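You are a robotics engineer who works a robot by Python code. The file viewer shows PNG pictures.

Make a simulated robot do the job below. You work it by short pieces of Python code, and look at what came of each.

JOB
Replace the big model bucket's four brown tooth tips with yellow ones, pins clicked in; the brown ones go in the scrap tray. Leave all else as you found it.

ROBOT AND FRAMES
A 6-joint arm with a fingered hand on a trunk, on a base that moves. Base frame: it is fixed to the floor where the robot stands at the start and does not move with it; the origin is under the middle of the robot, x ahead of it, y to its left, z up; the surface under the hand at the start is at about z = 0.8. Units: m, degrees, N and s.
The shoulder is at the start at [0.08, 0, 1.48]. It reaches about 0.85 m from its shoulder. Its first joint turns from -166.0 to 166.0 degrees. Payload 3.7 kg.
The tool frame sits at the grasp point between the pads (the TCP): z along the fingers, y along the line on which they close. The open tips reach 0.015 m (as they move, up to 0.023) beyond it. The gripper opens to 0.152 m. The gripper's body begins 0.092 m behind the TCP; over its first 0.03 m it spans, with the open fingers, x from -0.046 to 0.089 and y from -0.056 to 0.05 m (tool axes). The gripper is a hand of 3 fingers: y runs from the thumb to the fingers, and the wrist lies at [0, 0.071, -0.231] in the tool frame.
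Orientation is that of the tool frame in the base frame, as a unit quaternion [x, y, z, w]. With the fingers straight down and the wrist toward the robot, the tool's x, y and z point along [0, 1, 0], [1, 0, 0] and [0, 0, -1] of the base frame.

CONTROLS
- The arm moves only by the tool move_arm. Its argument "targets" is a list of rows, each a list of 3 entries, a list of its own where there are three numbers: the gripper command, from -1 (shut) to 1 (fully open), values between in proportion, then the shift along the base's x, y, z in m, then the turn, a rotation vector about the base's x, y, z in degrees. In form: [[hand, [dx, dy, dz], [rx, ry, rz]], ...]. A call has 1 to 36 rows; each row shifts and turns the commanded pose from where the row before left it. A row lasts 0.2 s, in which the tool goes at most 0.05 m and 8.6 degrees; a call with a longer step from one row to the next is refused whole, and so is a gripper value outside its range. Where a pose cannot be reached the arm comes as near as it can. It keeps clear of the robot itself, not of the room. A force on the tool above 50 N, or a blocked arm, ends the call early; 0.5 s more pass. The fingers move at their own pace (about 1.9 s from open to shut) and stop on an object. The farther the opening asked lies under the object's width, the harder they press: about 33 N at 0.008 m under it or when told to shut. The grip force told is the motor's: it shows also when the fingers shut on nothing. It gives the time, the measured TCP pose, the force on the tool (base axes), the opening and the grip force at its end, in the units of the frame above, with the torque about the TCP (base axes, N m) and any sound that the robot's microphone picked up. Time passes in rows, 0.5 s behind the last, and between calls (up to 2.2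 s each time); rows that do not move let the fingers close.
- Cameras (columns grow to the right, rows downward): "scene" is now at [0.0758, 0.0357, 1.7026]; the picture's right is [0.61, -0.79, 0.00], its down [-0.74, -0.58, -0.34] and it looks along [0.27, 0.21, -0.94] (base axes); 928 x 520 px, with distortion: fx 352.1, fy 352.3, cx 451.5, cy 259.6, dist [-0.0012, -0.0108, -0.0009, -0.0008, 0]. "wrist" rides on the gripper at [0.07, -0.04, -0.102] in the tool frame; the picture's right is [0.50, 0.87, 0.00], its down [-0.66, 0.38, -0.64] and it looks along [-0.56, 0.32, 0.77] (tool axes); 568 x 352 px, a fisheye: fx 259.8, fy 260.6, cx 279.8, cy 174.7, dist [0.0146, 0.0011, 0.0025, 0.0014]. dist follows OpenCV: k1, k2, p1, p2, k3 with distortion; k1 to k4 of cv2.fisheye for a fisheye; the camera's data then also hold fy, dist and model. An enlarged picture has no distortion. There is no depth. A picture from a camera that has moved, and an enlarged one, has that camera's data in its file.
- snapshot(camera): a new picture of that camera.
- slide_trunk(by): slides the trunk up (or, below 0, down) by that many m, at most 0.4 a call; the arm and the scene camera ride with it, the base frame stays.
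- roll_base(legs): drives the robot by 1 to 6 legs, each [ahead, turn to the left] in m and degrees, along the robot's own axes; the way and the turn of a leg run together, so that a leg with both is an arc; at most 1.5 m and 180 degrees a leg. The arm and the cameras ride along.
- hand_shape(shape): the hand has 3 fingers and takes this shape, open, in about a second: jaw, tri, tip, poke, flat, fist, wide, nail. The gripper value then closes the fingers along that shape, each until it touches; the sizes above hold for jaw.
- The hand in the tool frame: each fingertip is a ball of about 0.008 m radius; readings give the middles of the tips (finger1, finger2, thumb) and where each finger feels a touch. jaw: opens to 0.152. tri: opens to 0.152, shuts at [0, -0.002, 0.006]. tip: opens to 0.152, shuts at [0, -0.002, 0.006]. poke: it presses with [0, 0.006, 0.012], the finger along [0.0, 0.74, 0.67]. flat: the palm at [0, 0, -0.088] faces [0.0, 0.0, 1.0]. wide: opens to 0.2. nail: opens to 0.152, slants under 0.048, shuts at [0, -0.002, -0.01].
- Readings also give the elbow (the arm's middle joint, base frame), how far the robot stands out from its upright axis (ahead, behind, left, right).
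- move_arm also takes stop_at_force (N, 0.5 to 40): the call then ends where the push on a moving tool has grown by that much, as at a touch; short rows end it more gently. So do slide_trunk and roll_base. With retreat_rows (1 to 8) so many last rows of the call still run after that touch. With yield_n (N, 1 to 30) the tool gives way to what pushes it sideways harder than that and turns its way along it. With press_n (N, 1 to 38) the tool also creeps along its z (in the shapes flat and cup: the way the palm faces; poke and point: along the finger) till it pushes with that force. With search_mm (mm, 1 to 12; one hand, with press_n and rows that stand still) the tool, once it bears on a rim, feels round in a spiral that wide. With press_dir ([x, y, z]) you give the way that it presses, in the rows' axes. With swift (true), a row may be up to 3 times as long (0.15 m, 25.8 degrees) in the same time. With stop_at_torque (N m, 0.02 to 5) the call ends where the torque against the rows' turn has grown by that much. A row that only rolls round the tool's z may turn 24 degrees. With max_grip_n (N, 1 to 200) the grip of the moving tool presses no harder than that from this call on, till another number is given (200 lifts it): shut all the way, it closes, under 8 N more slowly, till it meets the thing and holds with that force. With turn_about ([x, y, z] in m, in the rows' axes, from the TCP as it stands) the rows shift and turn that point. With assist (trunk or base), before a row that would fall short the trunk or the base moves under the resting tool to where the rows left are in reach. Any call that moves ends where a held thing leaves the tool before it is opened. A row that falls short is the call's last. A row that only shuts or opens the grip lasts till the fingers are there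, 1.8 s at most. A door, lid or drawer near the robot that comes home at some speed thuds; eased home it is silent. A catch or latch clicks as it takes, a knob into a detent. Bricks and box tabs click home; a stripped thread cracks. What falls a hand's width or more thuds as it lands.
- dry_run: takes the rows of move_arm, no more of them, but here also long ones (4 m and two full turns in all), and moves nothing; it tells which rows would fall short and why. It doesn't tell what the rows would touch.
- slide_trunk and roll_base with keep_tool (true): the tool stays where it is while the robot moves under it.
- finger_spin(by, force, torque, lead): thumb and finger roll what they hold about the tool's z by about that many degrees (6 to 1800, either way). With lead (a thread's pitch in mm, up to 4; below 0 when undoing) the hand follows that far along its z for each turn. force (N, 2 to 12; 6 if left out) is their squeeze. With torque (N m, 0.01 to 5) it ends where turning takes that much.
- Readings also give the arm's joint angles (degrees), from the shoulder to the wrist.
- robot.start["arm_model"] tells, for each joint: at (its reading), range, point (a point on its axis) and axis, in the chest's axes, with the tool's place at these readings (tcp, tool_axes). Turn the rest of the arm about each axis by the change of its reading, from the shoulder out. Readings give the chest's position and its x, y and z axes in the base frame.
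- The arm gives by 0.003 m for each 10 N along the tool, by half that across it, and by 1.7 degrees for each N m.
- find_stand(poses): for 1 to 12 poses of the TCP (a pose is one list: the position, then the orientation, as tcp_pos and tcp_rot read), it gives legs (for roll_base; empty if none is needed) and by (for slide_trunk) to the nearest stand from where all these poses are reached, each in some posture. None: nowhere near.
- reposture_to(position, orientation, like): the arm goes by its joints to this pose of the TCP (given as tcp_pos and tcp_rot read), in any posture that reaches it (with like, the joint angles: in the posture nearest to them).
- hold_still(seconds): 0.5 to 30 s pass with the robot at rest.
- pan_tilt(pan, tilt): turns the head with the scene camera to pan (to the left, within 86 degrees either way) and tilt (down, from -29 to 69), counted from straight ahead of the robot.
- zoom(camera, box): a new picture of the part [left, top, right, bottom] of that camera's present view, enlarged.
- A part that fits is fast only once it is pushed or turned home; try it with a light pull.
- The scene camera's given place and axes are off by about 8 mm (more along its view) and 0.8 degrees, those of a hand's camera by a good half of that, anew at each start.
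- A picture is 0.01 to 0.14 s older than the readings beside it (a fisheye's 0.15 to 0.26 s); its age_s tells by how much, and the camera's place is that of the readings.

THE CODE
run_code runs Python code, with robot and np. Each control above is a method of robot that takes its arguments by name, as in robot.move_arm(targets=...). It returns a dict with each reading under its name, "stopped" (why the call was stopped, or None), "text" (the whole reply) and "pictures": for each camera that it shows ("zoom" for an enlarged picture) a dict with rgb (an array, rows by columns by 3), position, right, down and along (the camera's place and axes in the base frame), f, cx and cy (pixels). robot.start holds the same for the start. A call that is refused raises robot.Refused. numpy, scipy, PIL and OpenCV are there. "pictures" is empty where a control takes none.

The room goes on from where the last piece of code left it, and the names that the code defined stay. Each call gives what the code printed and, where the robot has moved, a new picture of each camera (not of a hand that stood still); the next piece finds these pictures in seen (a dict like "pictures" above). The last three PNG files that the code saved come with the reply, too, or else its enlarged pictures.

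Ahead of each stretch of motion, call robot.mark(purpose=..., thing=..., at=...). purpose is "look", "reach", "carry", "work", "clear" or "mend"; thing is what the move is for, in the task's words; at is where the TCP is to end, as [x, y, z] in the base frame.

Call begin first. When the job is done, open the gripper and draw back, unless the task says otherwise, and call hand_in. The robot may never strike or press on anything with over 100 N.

Request:
begin()

```text
The code runs in /workdir/runs/start0.
time_s: 0.0
tcp_pos: [0.379, 0.3245, 0.9414]
tcp_rot: [0.708, 0.707, 0.0, 0.0]
contact_force: [0.0, 0.8, -0.9]
ft_torque: [-0.05, 0.02, 0.0]
finger_gap: 0.1518
finger_force: 0.0
shape: jaw
fingertips: [[0.0733, 0.0421, 0.0058], [-0.0736, 0.0414, 0.0059], [-0.0004, -0.0836, 0.0058]]
joint angles: [-41.4, 37.3, 0.0, 48.2, 27.9, -114.8, 46.5]
elbow: [0.2584, 0.1528, 1.2299]
trunk travel left (down, up): [-0.84, 0.0]
robot x, y, heading: [-0.0028, 0.0003, 0.3]
stands out: [0.512, 0.268, 0.421, 0.304]
chest position: [-0.0001, -0.0002, 1.4796]
chest axes: [[1.0, 0.0, 0.0], [0.0, 1.0, -0.0001], [0.0, 0.0001, 1.0]]
head pan, tilt: [37.8, 70.0]
at 0 s; pictures: scene, wrist
```

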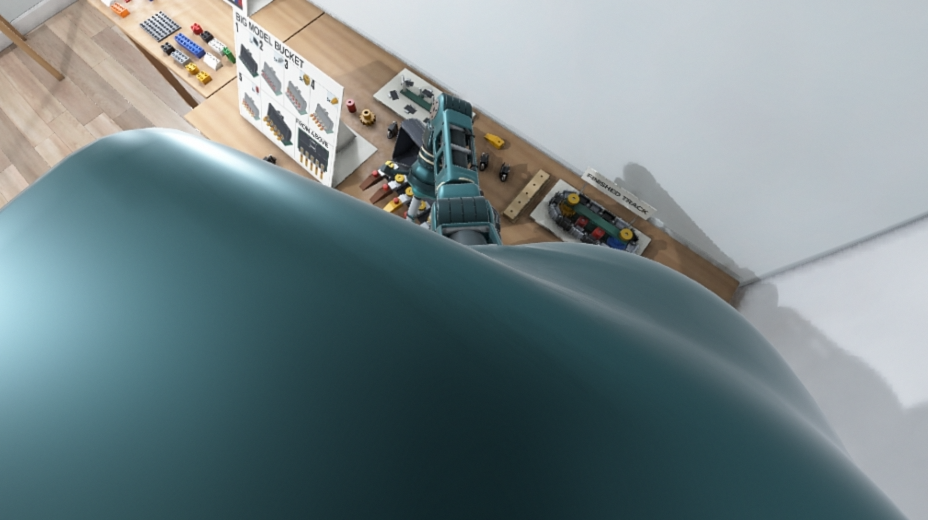

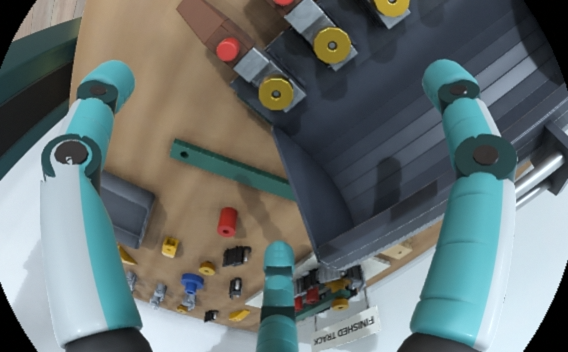

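```python
import numpy as np, cv2
from PIL import Image
print(robot.start.keys())
print(robot.start['arm_model'])
for k,v in robot.start['pictures'].items():
    print(k,{a:b for a,b in v.items() if a!='rgb'})
r=robot.zoom(camera='scene',box=[220,0,380,190])
Image.fromarray(r['pictures']['zoom']['rgb']).save('a.png')
print({a:b for a,b in r['pictures']['zoom'].items() if a!='rgb'}, r['pictures']['zoom']['rgb'].shape)
r=robot.zoom(camera='scene',box=[340,60,560,240])
Image.fromarray(r['pictures']['zoom']['rgb']).save('b.png')
```

```text
dict_keys(['stopped', 'text', 'time_s', 'tcp_pos', 'tcp_rot', 'contact_force', 'ft_torque', 'finger_gap', 'finger_force', 'shape', 'fingertips', 'joint angles', 'elbow', 'trunk travel left (down, up)', 'robot x, y, heading', 'stands out', 'chest position', 'chest axes', 'head pan, tilt', 'pictures', 'arm_model'])
{'at': [-41.36, 37.25, 0.0, 48.17, 27.92, -114.82, 46.53], 'range': [[-164.0, 164.0], [-66.0, 124.0], [0.0, 0.0], [2.0, 147.0], [-164.0, 164.0], [-115.0, 55.0], [-172.0, 172.0]], 'point': [[0.08, -0.0002, 0.0983], [0.08, -0.0002, 0.0001], [0.1265, 0.0408, -0.0814], [0.256, 0.1548, -0.2504], [0.3166, 0.2081, -0.292], [0.4497, 0.3253, -0.3062], [0.4047, 0.3254, -0.3598]], 'axis': [[0.0, 0.0001, -1.0], [0.6608, -0.7506, -0.0001], [0.0, 0.0, 0.0], [0.6608, -0.7506, -0.0001], [0.7482, 0.6587, -0.0797], [0.5558, -0.6879, -0.4668], [-0.6429, 0.0003, -0.766]], 'slides': [False, False, False, False, False, False, False], 'tcp': [0.379, 0.3254, -0.5367], 'tool_axes': [[0.0001, 1.0, 0.0004], [1.0, -0.0001, -0.0001], [-0.0001, 0.0004, -1.0]]}
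scene {'position': array([0.0758, 0.0357, 1.7026]), 'right': array([ 6.124e-01, -7.906e-01,  1.000e-04]), 'down': array([-0.7428, -0.5754, -0.3422]), 'along': array([ 0.2706,  0.2095, -0.9396]), 'f': 352.1, 'cx': 451.5, 'cy': 259.6, 'fy': 352.3, 'dist': array([-0.0012, -0.0108, -0.0009, -0.0008,  0.    ]), 'model': 'radial', 'age_s': 0.026}
wrist {'position': array([0.3371, 0.3945, 1.0451]), 'right': array([0.8664, 0.4994, 0.0012]), 'down': array([ 0.3813, -0.6631,  0.6441]), 'along': array([ 0.3225, -0.5576, -0.7649]), 'f': 259.8, 'cx': 279.8, 'cy': 174.7, 'fy': 260.6, 'dist': array([0.0146, 0.0011, 0.0025, 0.0014]), 'model': 'fisheye', 'age_s': 0.185}
{'position': array([0.0758, 0.0357, 1.7026]), 'right': array([ 6.124e-01, -7.906e-01,  1.000e-04]), 'down': array([-0.7428, -0.5754, -0.3422]), 'along': array([ 0.2706,  0.2095, -0.9396]), 'f': 950.1, 'cx': 875.1, 'cy': 705.7, 'age_s': 0.026} (518, 928, 3)
at 0 s; pictures: a.png, b.png
```

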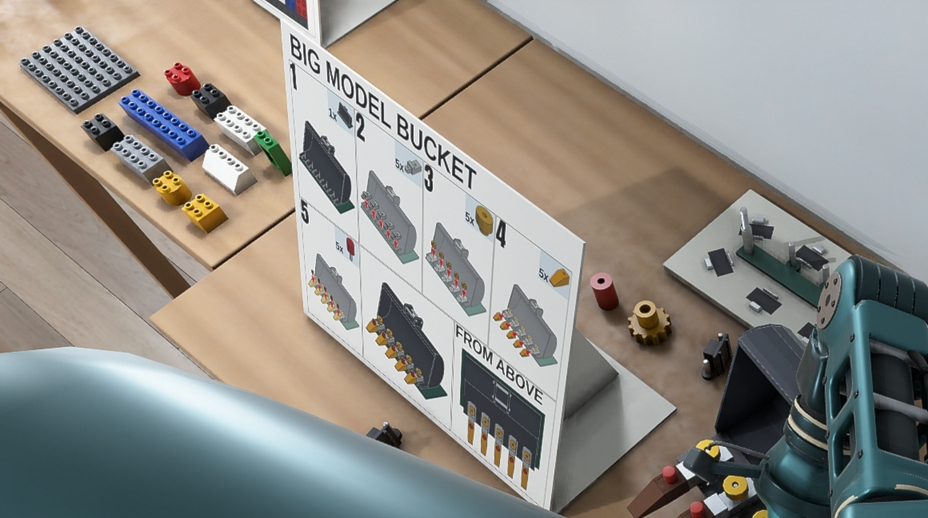

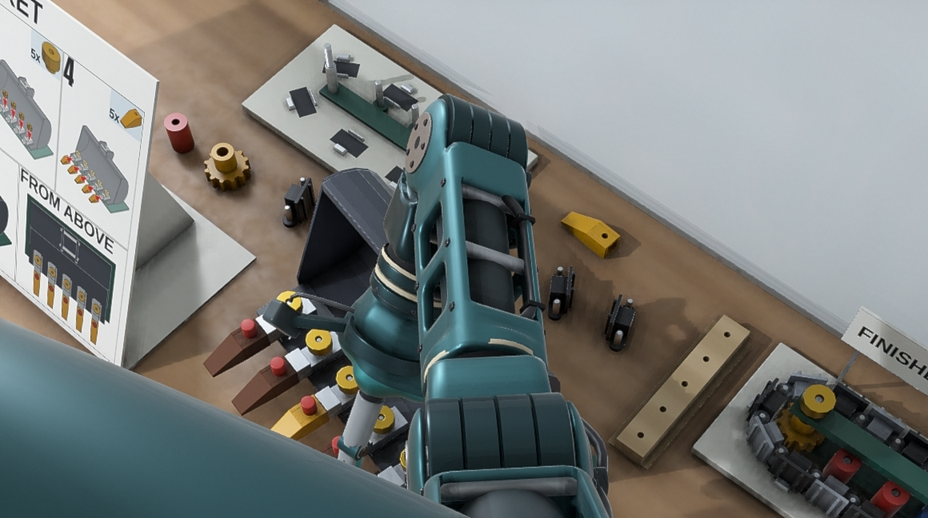

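```python
def Z(cam,box,name):
    r=robot.zoom(camera=cam,box=box)
    p=r['pictures']['zoom']
    Image.fromarray(p['rgb']).save(name)
    return p
Z('scene',[228,10,348,110],'a.png')
Z('scene',[228,80,348,190],'b.png')
Z('wrist',[150,0,420,150],'c.png')
```

```text
at 0 s; pictures: a.png, b.png, c.png
```

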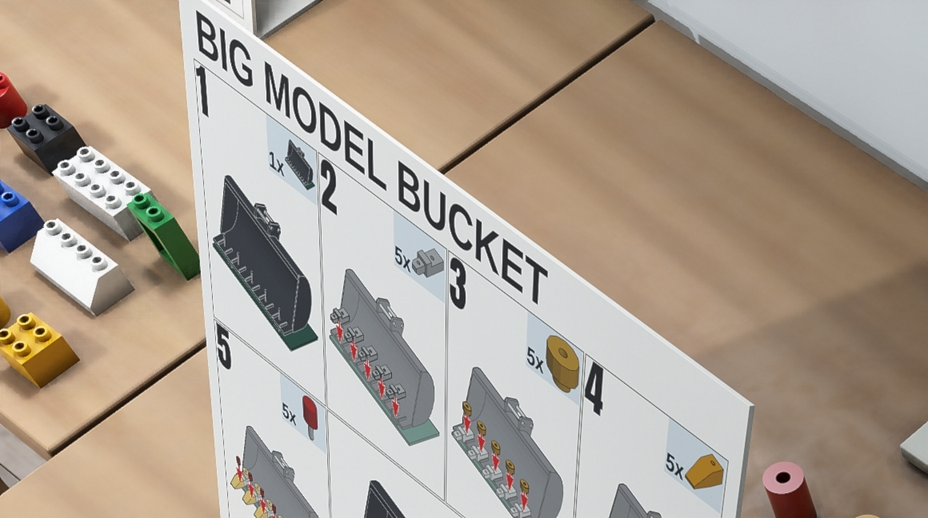

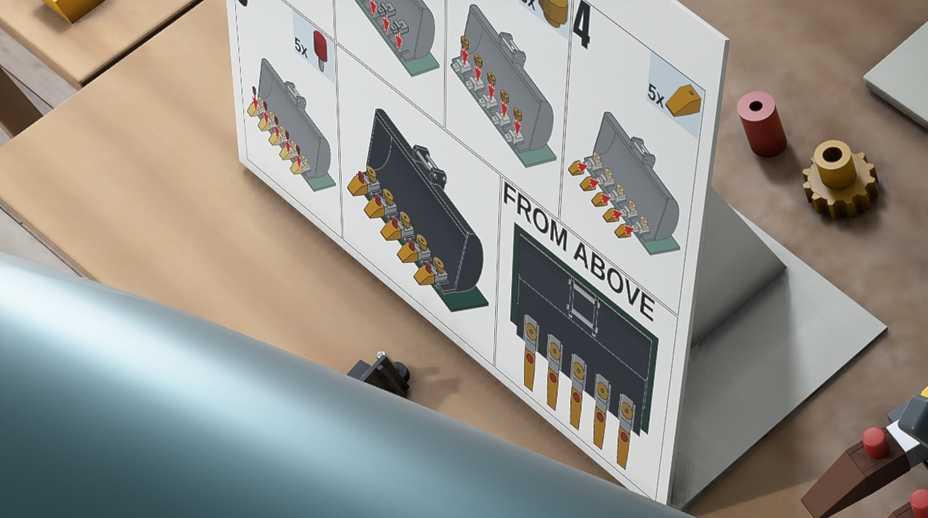

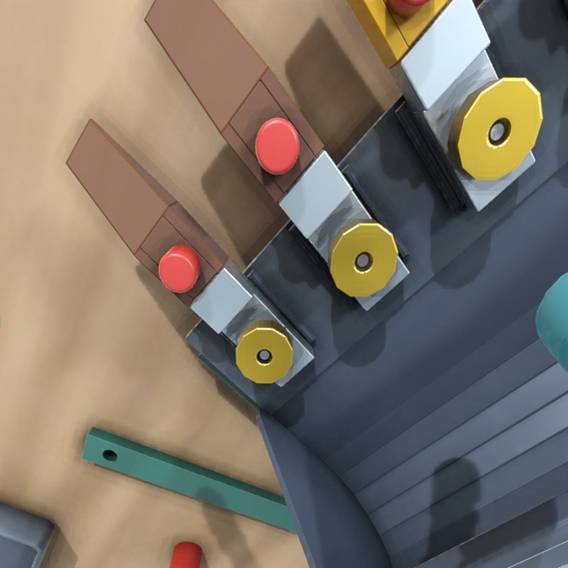

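```python
S0=robot.start['pictures']['scene']; W0=robot.start['pictures']['wrist']
robot.mark(purpose='look',thing='yellow tooth tips and scrap tray',at=list(robot.start['tcp_pos']))
r=robot.pan_tilt(pan=-10,tilt=60)
print(r['text'])
```

```text
time_s: 1.6
tcp_pos: [0.379, 0.3246, 0.9414]
tcp_rot: [0.708, 0.707, 0.0, 0.0]
contact_force: [-0.2, 0.1, 1.2]
ft_torque: [0.01, 0.0, -0.01]
finger_gap: 0.1518
finger_force: 0.1
shape: jaw
fingertips: [[0.0733, 0.0421, 0.0058], [-0.0736, 0.0414, 0.0059], [-0.0004, -0.0836, 0.0058]]
joint angles: [-41.4, 37.3, 0.0, 48.2, 27.9, -114.8, 46.5]
elbow: [0.2584, 0.1528, 1.2299]
trunk travel left (down, up): [-0.84, 0.0]
robot x, y, heading: [-0.0028, 0.0003, 0.3]
stands out: [0.512, 0.268, 0.421, 0.304]
chest position: [-0.0, -0.0002, 1.4796]
chest axes: [[1.0, 0.0, -0.0001], [0.0, 1.0, -0.0001], [0.0001, 0.0001, 1.0]]
head pan, tilt: [-9.9, 60.0]
at 2 s; pictures: scene, wrist
```

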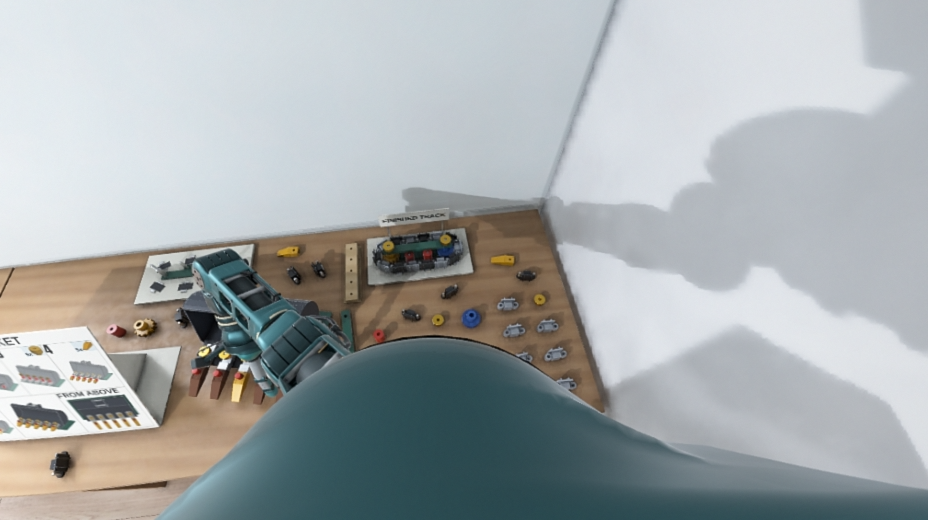

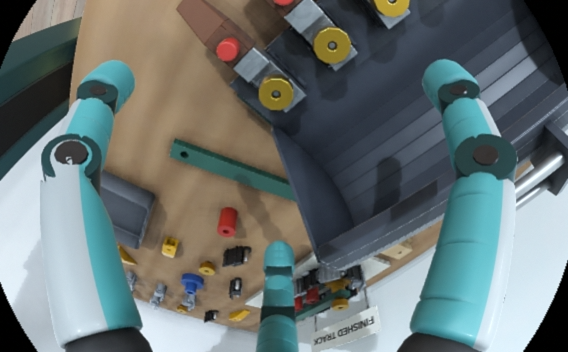

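```python
S1=seen['scene']; print({a:b for a,b in S1.items() if a!='rgb'})
Z('scene',[270,200,450,360],'a.png')
Z('scene',[430,220,620,400],'b.png')
p=Z('wrist',[80,130,300,350],'c.png')
print({a:b for a,b in p.items() if a!='rgb'})
```

```text
{'position': array([ 0.101 , -0.0121,  1.714 ]), 'right': array([-1.727e-01, -9.850e-01,  2.000e-04]), 'down': array([-0.8526,  0.1494, -0.5007]), 'along': array([ 0.4931, -0.0866, -0.8656]), 'f': 352.1, 'cx': 451.5, 'cy': 259.6, 'fy': 352.3, 'dist': array([-0.0012, -0.0108, -0.0009, -0.0008,  0.    ]), 'model': 'radial', 'age_s': 0.05}
{'position': array([0.3371, 0.3946, 1.045 ]), 'right': array([0.8664, 0.4994, 0.0012]), 'down': array([ 0.3813, -0.6631,  0.6441]), 'along': array([ 0.3224, -0.5576, -0.7649]), 'f': 447.6, 'cx': 526.8, 'cy': 101.5, 'age_s': 0.176}
at 2 s; pictures: a.png, b.png, c.png
```

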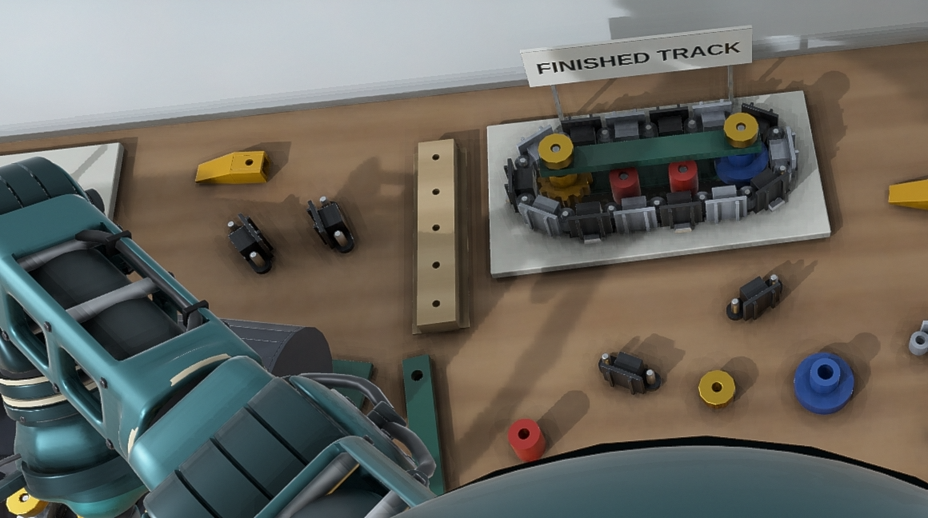

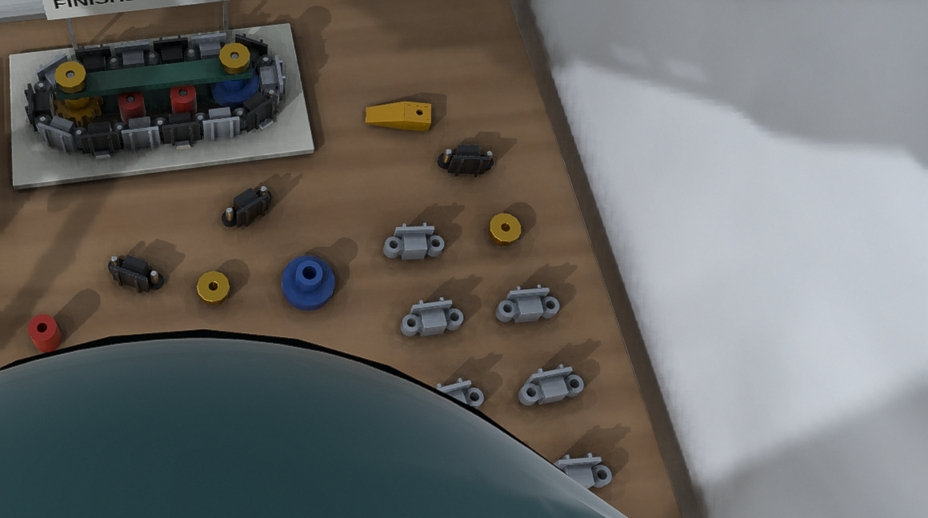

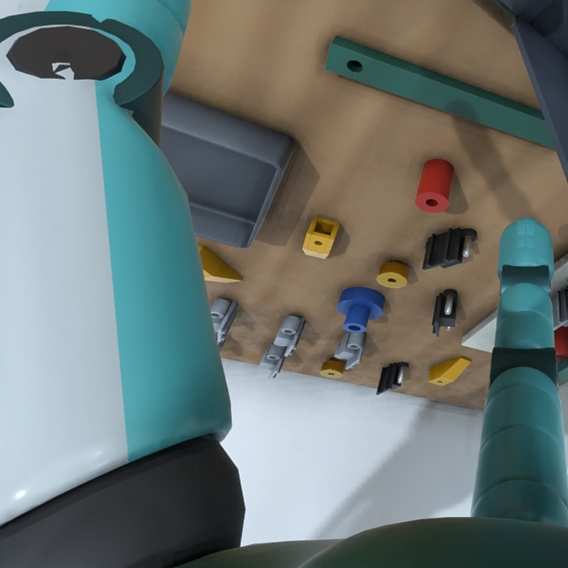

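```python
from scipy.spatial.transform import Rotation as Rot
np.set_printoptions(precision=4,suppress=True,linewidth=160)
def camR(c): 
    R=np.array([c['right'],c['down'],c['along']],float).T
    u,s,vt=np.linalg.svd(R); return u@vt
def ray(c,u,v):
    K=np.array([[c['f'],0,c['cx']],[0,c.get('fy',c['f']),c['cy']],[0,0,1.]])
    pt=np.array([[[u,v]]],float)
    m=c.get('model')
    if m=='fisheye':
        x=(u-c['cx'])/c['f']; y=(v-c['cy'])/c['fy']; td=np.hypot(x,y); k=c['dist']; t=td
        for _ in range(20): t=td/(1+k[0]*t**2+k[1]*t**4+k[2]*t**6+k[3]*t**8)
        d=np.array([x/max(td,1e-9)*np.sin(t),y/max(td,1e-9)*np.sin(t),np.cos(t)])
    elif m=='radial':
        x,y=cv2.undistortPoints(pt,K,np.array(c['dist'],float))[0,0]; d=np.array([x,y,1.])
    else:
        d=np.array([(u-c['cx'])/c['f'],(v-c['cy'])/c['f'],1.])
    d=camR(c)@d
    return np.array(c['position'],float),d/np.linalg.norm(d)
def onz(c,u,v,z):
    o,d=ray(c,u,v); return o+d*(z-o[2])/d[2]
def proj(c,P):
    P=np.atleast_2d(np.array(P,float)); q=(P-np.array(c['position']))@camR(c)
    m=c.get('model')
    if m=='fisheye':
        r=np.hypot(q[:,0],q[:,1]); t=np.arctan2(r,q[:,2]); k=c['dist']
        td=t*(1+k[0]*t**2+k[1]*t**4+k[2]*t**6+k[3]*t**8); r=np.maximum(r,1e-9)
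        return np.c_[c['cx']+c['f']*td*q[:,0]/r,c['cy']+c['fy']*td*q[:,1]/r]
    x=q[:,0]/q[:,2]; y=q[:,1]/q[:,2]
    if m=='radial':
        k1,k2,p1,p2,k3=c['dist']; r2=x*x+y*y; s=1+k1*r2+k2*r2**2+k3*r2**3
        x,y=x*s+2*p1*x*y+p2*(r2+2*x*x), y*s+p1*(r2+2*y*y)+2*p2*x*y
    out=np.c_[c['cx']+c['f']*x,c['cy']+c.get('fy',c['f'])*y]
    out[q[:,2]<=0]=-1e4
    return out
def tri(obs):
    A=np.zeros((3,3)); b=np.zeros(3); rs=[]
    for c,u,v in obs:
        o,d=ray(c,u,v); M=np.eye(3)-np.outer(d,d); A+=M; b+=M@o; rs.append((o,M))
    P=np.linalg.solve(A,b)
    return P,[float(np.linalg.norm(M@(P-o))) for o,M in rs]
def ortho(c,x0,x1,y0,y1,z,res=0.001,grid=0.05):
    xs=np.arange(x1,x0,-res); ys=np.arange(y1,y0,-res)
    X,Y=np.meshgrid(xs,ys,indexing='ij')
    uv=proj(c,np.c_[X.ravel(),Y.ravel(),np.full(X.size,z)]).astype(np.float32)
    im=cv2.remap(c['rgb'],uv[:,0].reshape(X.shape),uv[:,1].reshape(X.shape),cv2.INTER_CUBIC).copy()
    if grid:
        for gx in np.arange(np.ceil(x0/grid)*grid,x1,grid):
            i=int(round((x1-gx)/res)); cv2.line(im,(0,i),(8,i),(0,255,255),1); cv2.putText(im,'%.2f'%gx,(10,i+4),0,0.35,(0,255,255),1)
        for gy in np.arange(np.ceil(y0/grid)*grid,y1,grid):
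            j=int(round((y1-gy)/res)); cv2.line(im,(j,0),(j,8),(0,255,255),1); cv2.putText(im,'%.2f'%gy,(j-14,20),0,0.35,(0,255,255),1)
        for gx in np.arange(np.ceil(x0/grid)*grid,x1,grid):
            for gy in np.arange(np.ceil(y0/grid)*grid,y1,grid):
                cv2.circle(im,(int(round((y1-gy)/res)),int(round((x1-gx)/res))),1,(0,255,255),-1)
    return im
def save(im,name): Image.fromarray(im).save(name)
save(ortho(S1,0.1,0.85,-0.45,0.8,0.8),'a.png')
save(ortho(W0,0.1,0.85,-0.45,0.8,0.8),'b.png')
save(ortho(S0,0.1,0.85,-0.45,0.8,0.8),'c.png')
```

```text
at 2 s; pictures: a.png, b.png, c.png
```

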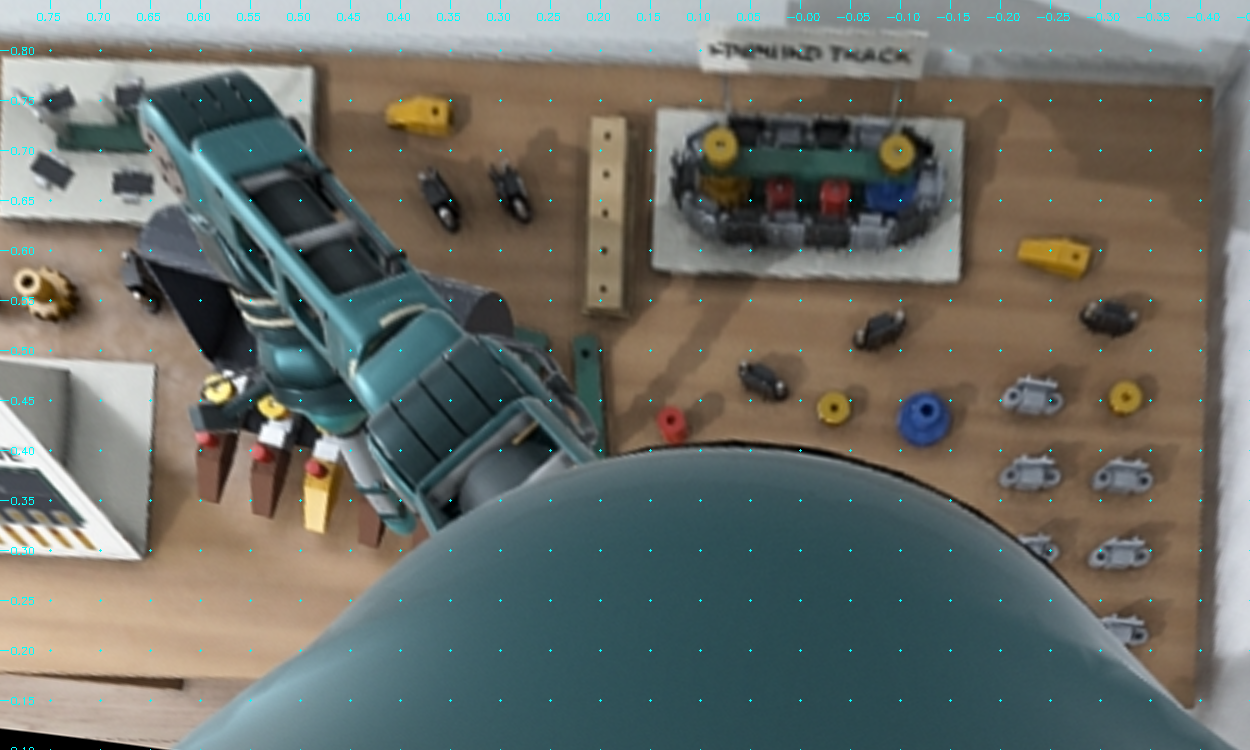

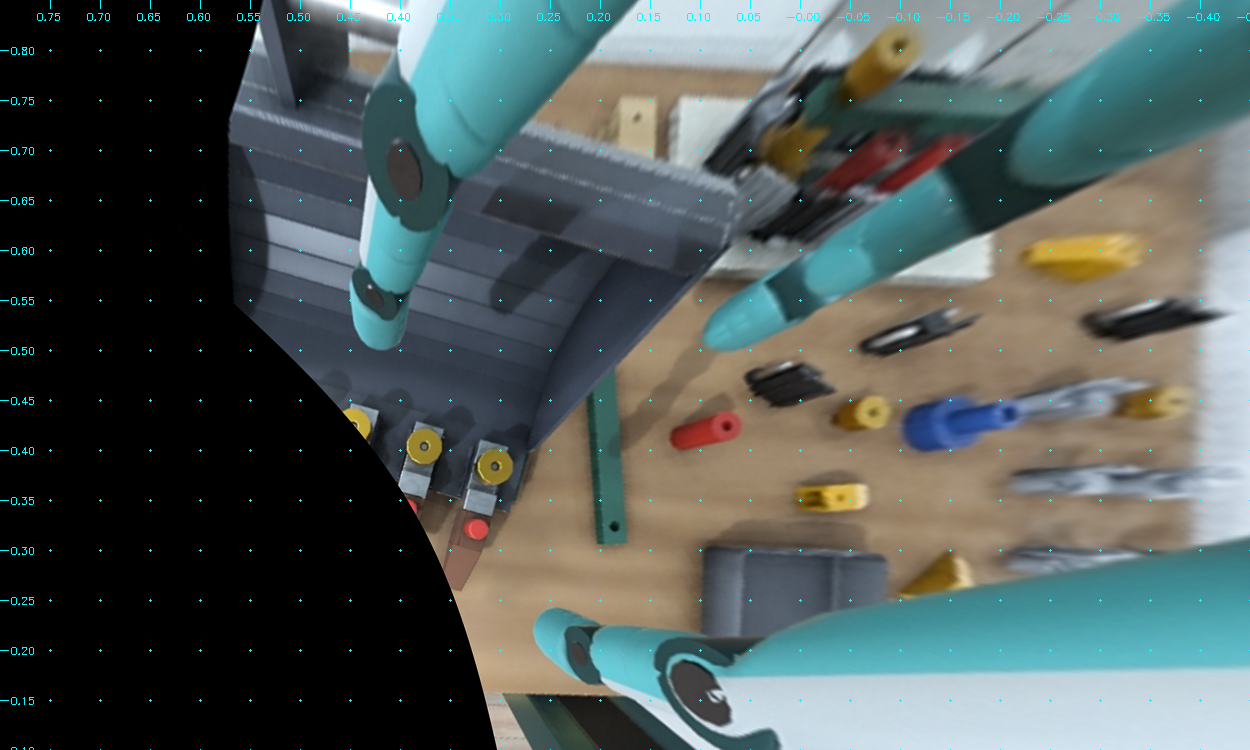

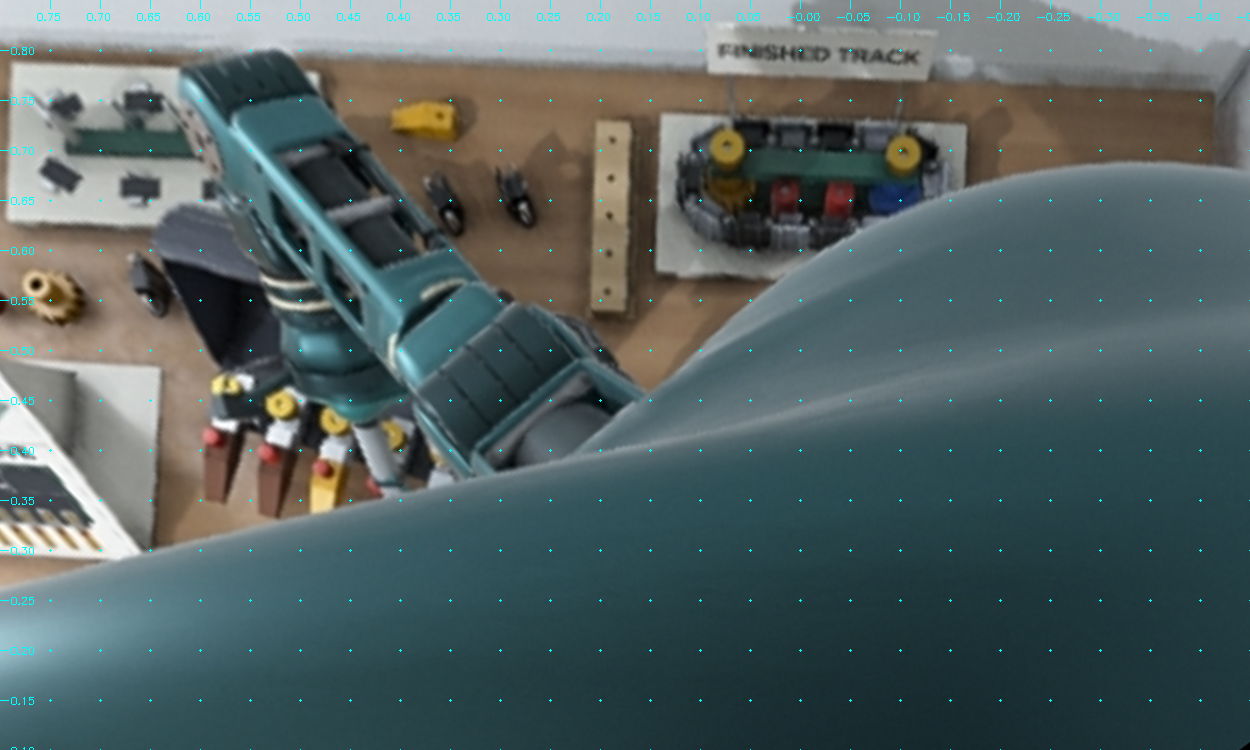

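```python
LOG=[]
last=r
def Z(cam,box,name=None):
    r=robot.zoom(camera=cam,box=[float(b) for b in box])
    p=dict(r['pictures']['zoom']); p['cam']=cam
    p['tcp_pos']=np.array(last['tcp_pos']); p['tcp_rot']=np.array(last['tcp_rot'])
    LOG.append(p); p['id']=len(LOG)-1
    if name: save(p['rgb'],name)
    return p
print(r.keys())
w0a=Z('wrist',[170,0,320,130],'a.png')
w0b=Z('wrist',[250,0,420,90],'b.png')
s1a=Z('scene',[175,335,285,415],'c.png')
for p in (w0a,w0b,s1a): print({a:b for a,b in p.items() if a!='rgb'},p['rgb'].shape)
```

```text
dict_keys(['stopped', 'text', 'time_s', 'tcp_pos', 'tcp_rot', 'contact_force', 'ft_torque', 'finger_gap', 'finger_force', 'shape', 'fingertips', 'joint angles', 'elbow', 'trunk travel left (down, up)', 'robot x, y, heading', 'stands out', 'chest position', 'chest axes', 'head pan, tilt', 'pictures'])
{'position': array([0.3371, 0.3946, 1.045 ]), 'right': array([0.8664, 0.4994, 0.0012]), 'down': array([ 0.3813, -0.6631,  0.6441]), 'along': array([ 0.3224, -0.5576, -0.7649]), 'f': 794.4, 'cx': 422.7, 'cy': 688.5, 'age_s': 0.176, 'cam': 'wrist', 'tcp_pos': array([0.379 , 0.3246, 0.9414]), 'tcp_rot': array([0.708, 0.707, 0.   , 0.   ]), 'id': 0} (568, 568, 3)
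{'position': array([0.3371, 0.3946, 1.045 ]), 'right': array([0.8664, 0.4994, 0.0012]), 'down': array([ 0.3813, -0.6631,  0.6441]), 'along': array([ 0.3224, -0.5576, -0.7649]), 'f': 669.0, 'cx': 90.1, 'cy': 693.5, 'age_s': 0.176, 'cam': 'wrist', 'tcp_pos': array([0.379 , 0.3246, 0.9414]), 'tcp_rot': array([0.708, 0.707, 0.   , 0.   ]), 'id': 1} (568, 568, 3)
{'position': array([ 0.101 , -0.0121,  1.714 ]), 'right': array([-0.1727, -0.985 ,  0.0002]), 'down': array([-0.8526,  0.1494, -0.5007]), 'along': array([ 0.4931, -0.0866, -0.8656]), 'f': 2244.5, 'cx': 1882.0, 'cy': -481.5, 'age_s': 0.05, 'cam': 'scene', 'tcp_pos': array([0.379 , 0.3246, 0.9414]), 'tcp_rot': array([0.708, 0.707, 0.   , 0.   ]), 'id': 2} (518, 928, 3)
at 2 s; pictures: a.png, b.png, c.png
```

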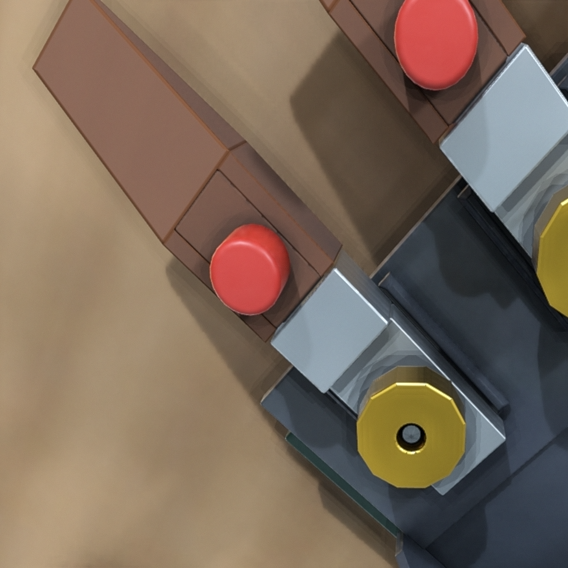

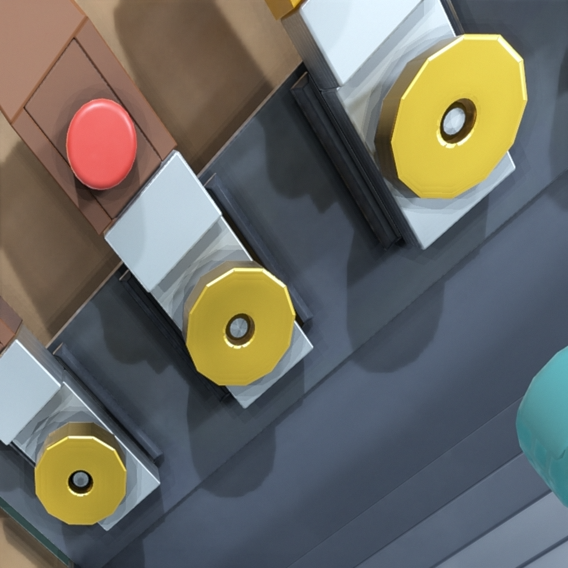

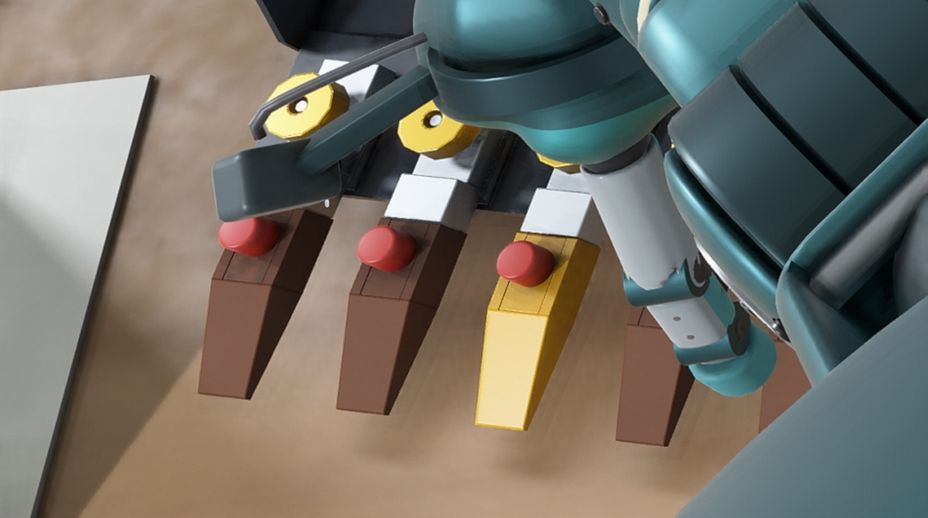

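```python
for z in (0.83,0.84,0.85,0.86,0.87):
    a=onz(w0a,246,273,z); b=onz(w0a,436,36,z)
    c=onz(s1a,519,262,z); d=onz(s1a,381,247,z); e=onz(s1a,243,235,z)
    n1=onz(w0b,80,481,z); n2=onz(w0b,239,329,z); n3=onz(w0b,457,120,z); n4=onz(s1a,432,120,z); n5=onz(s1a,302,106,z)
    print(z,'pins',a[:2],b[:2],c[:2],d[:2],e[:2],np.linalg.norm(a-b).round(4),(np.linalg.norm(c-e)/2).round(4))
    print('   nuts',n1[:2],n2[:2],n3[:2],n4[:2],n5[:2],(np.linalg.norm(n1-n3)/2).round(4),np.linalg.norm(n4-n5).round(4))
AM=robot.start['arm_model']
JI=[0,1,3,4,5,6]
q0=np.array(AM['at'])[JI]; PT=np.array(AM['point'])[JI]; AX=np.array(AM['axis'])[JI]; AX/=np.linalg.norm(AX,axis=1)[:,None]
RNG=np.array(AM['range'])[JI]
T0R=np.array(AM['tool_axes']).T; T0p=np.array(AM['tcp'])
def fk(q,chest=np.array([0,0,1.4796]),full=False,head=0.):
    R=np.eye(3); p=np.zeros(3); pts=[]; axs=[]
    for i in range(6):
        pts.append(R@PT[i]+p); axs.append(R@AX[i])
        Ri=Rot.from_rotvec(AX[i]*np.radians(q[i]-q0[i])).as_matrix()
        p=p+R@(PT[i]-Ri@PT[i]); R=R@Ri
    H=Rot.from_euler('z',head,degrees=True).as_matrix()
    P=H@(R@T0p+p)+chest; RR=H@R@T0R
    if full: return P,RR,np.array(pts)@H.T+chest,np.array(axs)@H.T
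    return P,RR
def ik(P,R,qi,chest=np.array([0,0,1.4796]),lim=True,head=0.):
    q=np.array(qi,float)
    for it in range(80):
        p,r,pts,axs=fk(q,chest,True,head)
        e=np.r_[P-p,0.3*Rot.from_matrix(R@r.T).as_rotvec()]
        if np.linalg.norm(e)<2e-5: break
        J=np.array([np.r_[np.cross(axs[i],p-pts[i]),0.3*axs[i]] for i in range(6)]).T
        dq=np.degrees(np.linalg.solve(J.T@J+1e-5*np.eye(6),J.T@e))
        m=np.abs(dq).max()
        if m>15: dq*=15/m
        q=q+dq
        if lim: q=np.clip(q,RNG[:,0],RNG[:,1])
    return q,np.linalg.norm(e)
RD=np.array([[0,1,0],[1,0,0],[0,0,-1.]]).T
def Ryaw(a): return Rot.from_euler('z',a,degrees=True).as_matrix()@RD
print(fk(q0,full=True))
```

```text
0.83 pins [0.3235 0.3318] [0.341  0.3938] [0.3714 0.4686] [0.3863 0.5214] [0.4001 0.5743] 0.0645 0.0547
   nuts [0.3788 0.316 ] [0.3964 0.3782] [0.414  0.4411] [0.4336 0.5093] [0.4482 0.5607] 0.065 0.0534
0.84 pins [0.3241 0.3347] [0.3409 0.3939] [0.3684 0.4632] [0.3831 0.5154] [0.3968 0.5677] 0.0615 0.0541
   nuts [0.3769 0.3196] [0.3936 0.3789] [0.4104 0.4389] [0.4298 0.5034] [0.4443 0.5542] 0.062 0.0528
0.85 pins [0.3248 0.3377] [0.3407 0.3939] [0.3653 0.4578] [0.3799 0.5093] [0.3934 0.561 ] 0.0585 0.0535
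   nuts [0.375  0.3233] [0.3909 0.3797] [0.4068 0.4368] [0.4261 0.4975] [0.4404 0.5477] 0.0589 0.0522
0.86 pins [0.3254 0.3406] [0.3405 0.3939] [0.3622 0.4523] [0.3766 0.5033] [0.39   0.5544] 0.0555 0.0529
   nuts [0.373 0.327] [0.3881 0.3805] [0.4032 0.4346] [0.4223 0.4916] [0.4364 0.5412] 0.0559 0.0516
0.87 pins [0.326  0.3435] [0.3403 0.394 ] [0.3592 0.4469] [0.3734 0.4973] [0.3866 0.5478] 0.0525 0.0523
   nuts [0.3711 0.3306] [0.3853 0.3812] [0.3997 0.4324] [0.4185 0.4857] [0.4325 0.5347] 0.0529 0.051
(array([0.379 , 0.3254, 0.9429]), array([[ 0.0001,  1.    , -0.0001],
       [ 1.    , -0.0001,  0.0004],
       [ 0.0004, -0.0001, -1.    ]]), array([[ 0.08  , -0.0002,  1.5779],
       [ 0.08  , -0.0002,  1.4797],
       [ 0.256 ,  0.1548,  1.2292],
       [ 0.3166,  0.2081,  1.1876],
       [ 0.4497,  0.3253,  1.1734],
       [ 0.4047,  0.3254,  1.1198]]), array([[ 0.    ,  0.0001, -1.    ],
       [ 0.6608, -0.7506, -0.0001],
       [ 0.6608, -0.7506, -0.0001],
       [ 0.7482,  0.6587, -0.0797],
       [ 0.5558, -0.6879, -0.4668],
       [-0.6429,  0.0003, -0.766 ]]))
at 2 s; pictures: none, as the robot has not moved
```

```python
def allik(P,R,chest,head=0.):
    sols=[]
    az=np.degrees(np.arctan2(P[1]-chest[1],P[0]-chest[0]-0.08))-head
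    for q5 in (-120,-40,40,120):
        for q6 in (-70,30):
            for q7 in (-100,0,100):
                q,e=ik(P,R,[-az,30,60,q5,q6,q7],chest,head=head)
                if e<2e-4 and not any(np.abs(q-s).max()<1 for s in sols): sols.append(q)
    return sols
def margin(q): return np.minimum(q-RNG[:,0],RNG[:,1]-q).min()
places={'T1':(0.31,0.348,0.83),'T5':(0.37,0.55,0.83),'rack':(0.545,0.185,0.86),'tray':(0.24,0.02,0.86),'A':(0.73,0.375,0.81),'B':(0.59,-0.255,0.81),'C':(0.355,-0.03,0.81),'D':(0.27,-0.13,0.81)}
import time; t=time.time()
for ch in (1.48,1.33):
  print('chest',ch)
  for n,P in places.items():
    s=n+': '
    for yaw in (-180,-106,-45,0,74,135):
        sols=allik(np.array(P),Ryaw(yaw),np.array([0,0,ch]))
        s+='\n     %d: '%yaw+' | '.join(str(q.round(0).astype(int).tolist()) for q in sols)
    print(s)
print(time.time()-t)
```

```text
chest 1.48
T1: 
     -180: [-65, 18, 55, -41, -62, -98]
     -106: [-53, 12, 66, -159, 41, -32] | [-53, 12, 66, 21, -41, 148]
     -45: [-47, 25, 44, 42, -73, 78]
     0: 
     74: 
     135: [-66, 37, 22, -38, -78, -55]
T5: 
     -180: 
     -106: 
     -45: 
     0: 
     74: 
     135: 
rack: 
     -180: [-25, 29, 45, -25, -39, -140] | [-25, 29, 45, 155, 39, 40]
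     -106: [-15, 38, 26, 45, -51, 96] | [-15, 38, 26, -135, 51, -84]
     -45: 
     0: 
     74: 
     135: 
tray: 
     -180: [-13, -33, 112, -13, -40, -161]
     -106: [19, -24, 108, 40, -87, 84]
     -45: 
     0: 
     74: [-26, -16, 102, -31, -112, -53]
     135: [-32, -27, 109, -40, -76, -95]
A: 
     -180: 
     -106: 
     -45: 
     0: 
     74: 
     135: 
B: 
     -180: 
     -106: 
     -45: 
     0: 
     74: 
     135: 
C: 
     -180: [8, -12, 88, 9, -36, 166]
     -106: [21, -1, 77, 40, -82, 77]
     -45: [14, 10, 63, 20, -108, 31]
     0: [5, 13, 59, -3, -112, -5]
     74: [-7, 3, 72, -36, -93, -63]
     135: [-5, -9, 85, -37, -54, -113] | [-5, -9, 85, 143, 54, 67]
D: 
     -180: [47, -17, 92, 37, -52, 115] | [47, -17, 92, -143, 52, -65]
     -106: [49, -3, 79, 33, -99, 55]
     -45: [37, 4, 72, 6, -115, 9]
     0: [26, 2, 74, -18, -111, -28]
     74: [16, -10, 86, -41, -79, -81]
     135: [30, -19, 93, -17, -36, -155] | [30, -19, 93, 163, 36, 25]
chest 1.33
T1: 
     -180: [-65, 15, 93, -36, -90, -121]
     -106: [-53, 10, 101, 14, -73, 160]
     -45: [-47, 20, 87, 41, -101, 102]
     0: 
     74: 
     135: [-66, 25, 79, -41, -113, -83]
T5: 
     -180: 
     -106: 
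     -45: 
     0: 
     74: 
     135: 
rack: 
     -180: [-25, 25, 84, -17, -73, -155]
     -106: [-15, 30, 76, 34, -84, 124]
     -45: [-15, 46, 46, 36, -110, 67]
     0: 
     74: [-28, 51, 35, -30, -113, -52]
     135: [-30, 33, 71, -38, -91, -111]
tray: 
     -180: [-13, -35, 146, -9, -72, -168]
     -106: [19, -23, 140, 44, -112, 106]
     -45: 
     0: 
     74: 
     135: [-33, -26, 142, -40, -102, -116]
A: 
     -180: 
     -106: 
     -45: 
     0: 
     74: 
     135: 
B: 
     -180: [30, 41, 45, -156, 52, -39] | [30, 41, 45, 24, -52, 141]
     -106: 
     -45: 
     0: 
     74: 
     135: [24, 39, 48, -17, -50, -152] | [24, 39, 48, 163, 50, 28]
C: 
     -180: [8, -15, 123, 6, -69, 172]
     -106: [21, -3, 113, 42, -108, 99]
     -45: 
     0: 
     74: 
     135: [-5, -11, 120, -30, -82, -133]
D: 
     -180: [47, -20, 127, 29, -79, 134]
     -106: 
     -45: 
     0: 
     74: [16, -13, 121, -41, -104, -103]
     135: [30, -23, 129, -11, -67, -164]
134.3933289051056
at 2 s; pictures: none, as the robot has not moved
```

```python
Z('wrist',[0,0,170,200],'a.png')
Z('wrist',[240,130,568,352],'b.png')
# analytic IK
WT=T0R.T@(PT[4]-T0p)   # wrist in tool frame
def planar(p): 
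    d=p-PT[1]; return np.array([np.hypot(d[0],d[1]),d[2]])
E=planar(PT[2]); Wp=planar(PT[4]); L1=np.linalg.norm(E); L2=np.linalg.norm(Wp-E)
a1=np.degrees(np.arctan2(E[0],-E[1])); a2=np.degrees(np.arctan2((Wp-E)[0],-(Wp-E)[1]))
O2=a1-q0[1]; O3=(a2-a1)-q0[2]
def Rz(a): c,s=np.cos(np.radians(a)),np.sin(np.radians(a)); return np.array([[c,-s,0],[s,c,0],[0,0,1]])
def Ry(a): c,s=np.cos(np.radians(a)),np.sin(np.radians(a)); return np.array([[c,0,s],[0,1,0],[-s,0,c]])
def Rx(a): c,s=np.cos(np.radians(a)),np.sin(np.radians(a)); return np.array([[1,0,0],[0,c,-s],[0,s,c]])
# forearm frame: z = forearm axis (down at zero)
def Rfore(q): return Rz(-q[0])@Ry(-(q[1]+q[2]))@np.diag([1.,-1,-1])
def Rwr(q): return Rz(q[3])@Ry(q[4])@Rz(q[5])
print(Rfore(q0)[:,2],AX[3],(Rfore(q0)@Rz(q0[3]))[:,1],AX[4],(Rfore(q0)@Rwr(q0))[:,2],AX[5])
RT=(Rfore(q0)@Rwr(q0)).T@T0R
def aik(P,R,chest,head=0.):
    w=Rz(-head)@(np.array(P)+R@WT-chest)-PT[1]; Rl=Rz(-head)@R
    h=np.hypot(w[0],w[1]); d=np.hypot(h,w[2])
    c=(d*d-L1*L1-L2*L2)/(2*L1*L2)
    if abs(c)>1: return []
    b=np.degrees(np.arccos(c)); g=np.degrees(np.arctan2(h,-w[2]))-np.degrees(np.arctan2(L2*np.sin(np.radians(b)),L1+L2*c))
    q=[-np.degrees(np.arctan2(w[1],w[0])),g-O2,b-O3]
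    M=Rfore(q).T@Rl@RT.T
    out=[]
    for s in (-1,1):
        q5=np.degrees(np.arctan2(s*M[1,2],s*M[0,2])); q6=s*np.degrees(np.arccos(np.clip(M[2,2],-1,1))); q7=np.degrees(np.arctan2(s*M[2,1],-s*M[2,0]))
        out.append(np.array(q+[q5,q6,q7]))
    return out
print(WT,L1,L2,O2,O3)
print(aik(T0p+[0,0,1.4796],T0R,np.array([0,0,1.4796])),q0)
print(aik([0.31,0.348,0.83],Ryaw(-106),np.array([0,0,1.48])))
def pose(P,R): return list(map(float,P))+list(map(float,Rot.from_matrix(R).as_quat()))
for ps in ([pose((0.37,0.55,0.83),Ryaw(-106))],[pose((0.73,0.375,0.81),Ryaw(180))],[pose((0.59,-0.255,0.81),Ryaw(170))],
           [pose((0.37,0.55,0.83),Ryaw(-106)),pose((0.73,0.375,0.81),Ryaw(180)),pose((0.24,0.02,0.86),Ryaw(-106))],
           [pose((0.37,0.55,0.83),Ryaw(-106)),pose((0.73,0.375,0.81),Ryaw(180)),pose((0.59,-0.255,0.81),Ryaw(170))]):
    print(robot.find_stand(poses=ps)['text'])
```

```text
[ 0.7482  0.6587 -0.0799] [ 0.7482  0.6587 -0.0797] [ 0.5558 -0.6879 -0.4667] [ 0.5558 -0.6879 -0.4668] [-0.643   0.0002 -0.7659] [-0.6429  0.0003 -0.766 ]
[-0.      0.0707 -0.2305] 0.34314902010642545 0.2640143517316211 5.863309033996167 -13.484912301090297
[array([ -41.3621,   37.25  ,   48.17  ,   27.921 , -114.819 ,   46.532 ]), array([ -41.3621,   37.25  ,   48.17  , -152.079 ,  114.819 , -133.468 ])] [ -41.36   37.25   48.17   27.92 -114.82   46.53]
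[array([-53.088 ,  11.6343,  65.5193,  20.5285, -40.9104, 147.8904]), array([ -53.088 ,   11.6343,   65.5193, -159.4715,   40.9104,  -32.1096])]
legs: [[0.0, -90.0], [-0.15, 0.0], [0.0, 90.0]]
by: -0.2
legs: [[0.0, 45.0], [0.2121, 0.0], [0.0, -45.0]]
by: -0.4
legs: [[0.075, 0.0]]
by: -0.3
legs: None
by: None
legs: [[0.0, 63.4], [0.1677, 0.0], [0.0, -63.4]]
by: -0.3
at 2 s; pictures: scene, wrist, a.png, b.png
```

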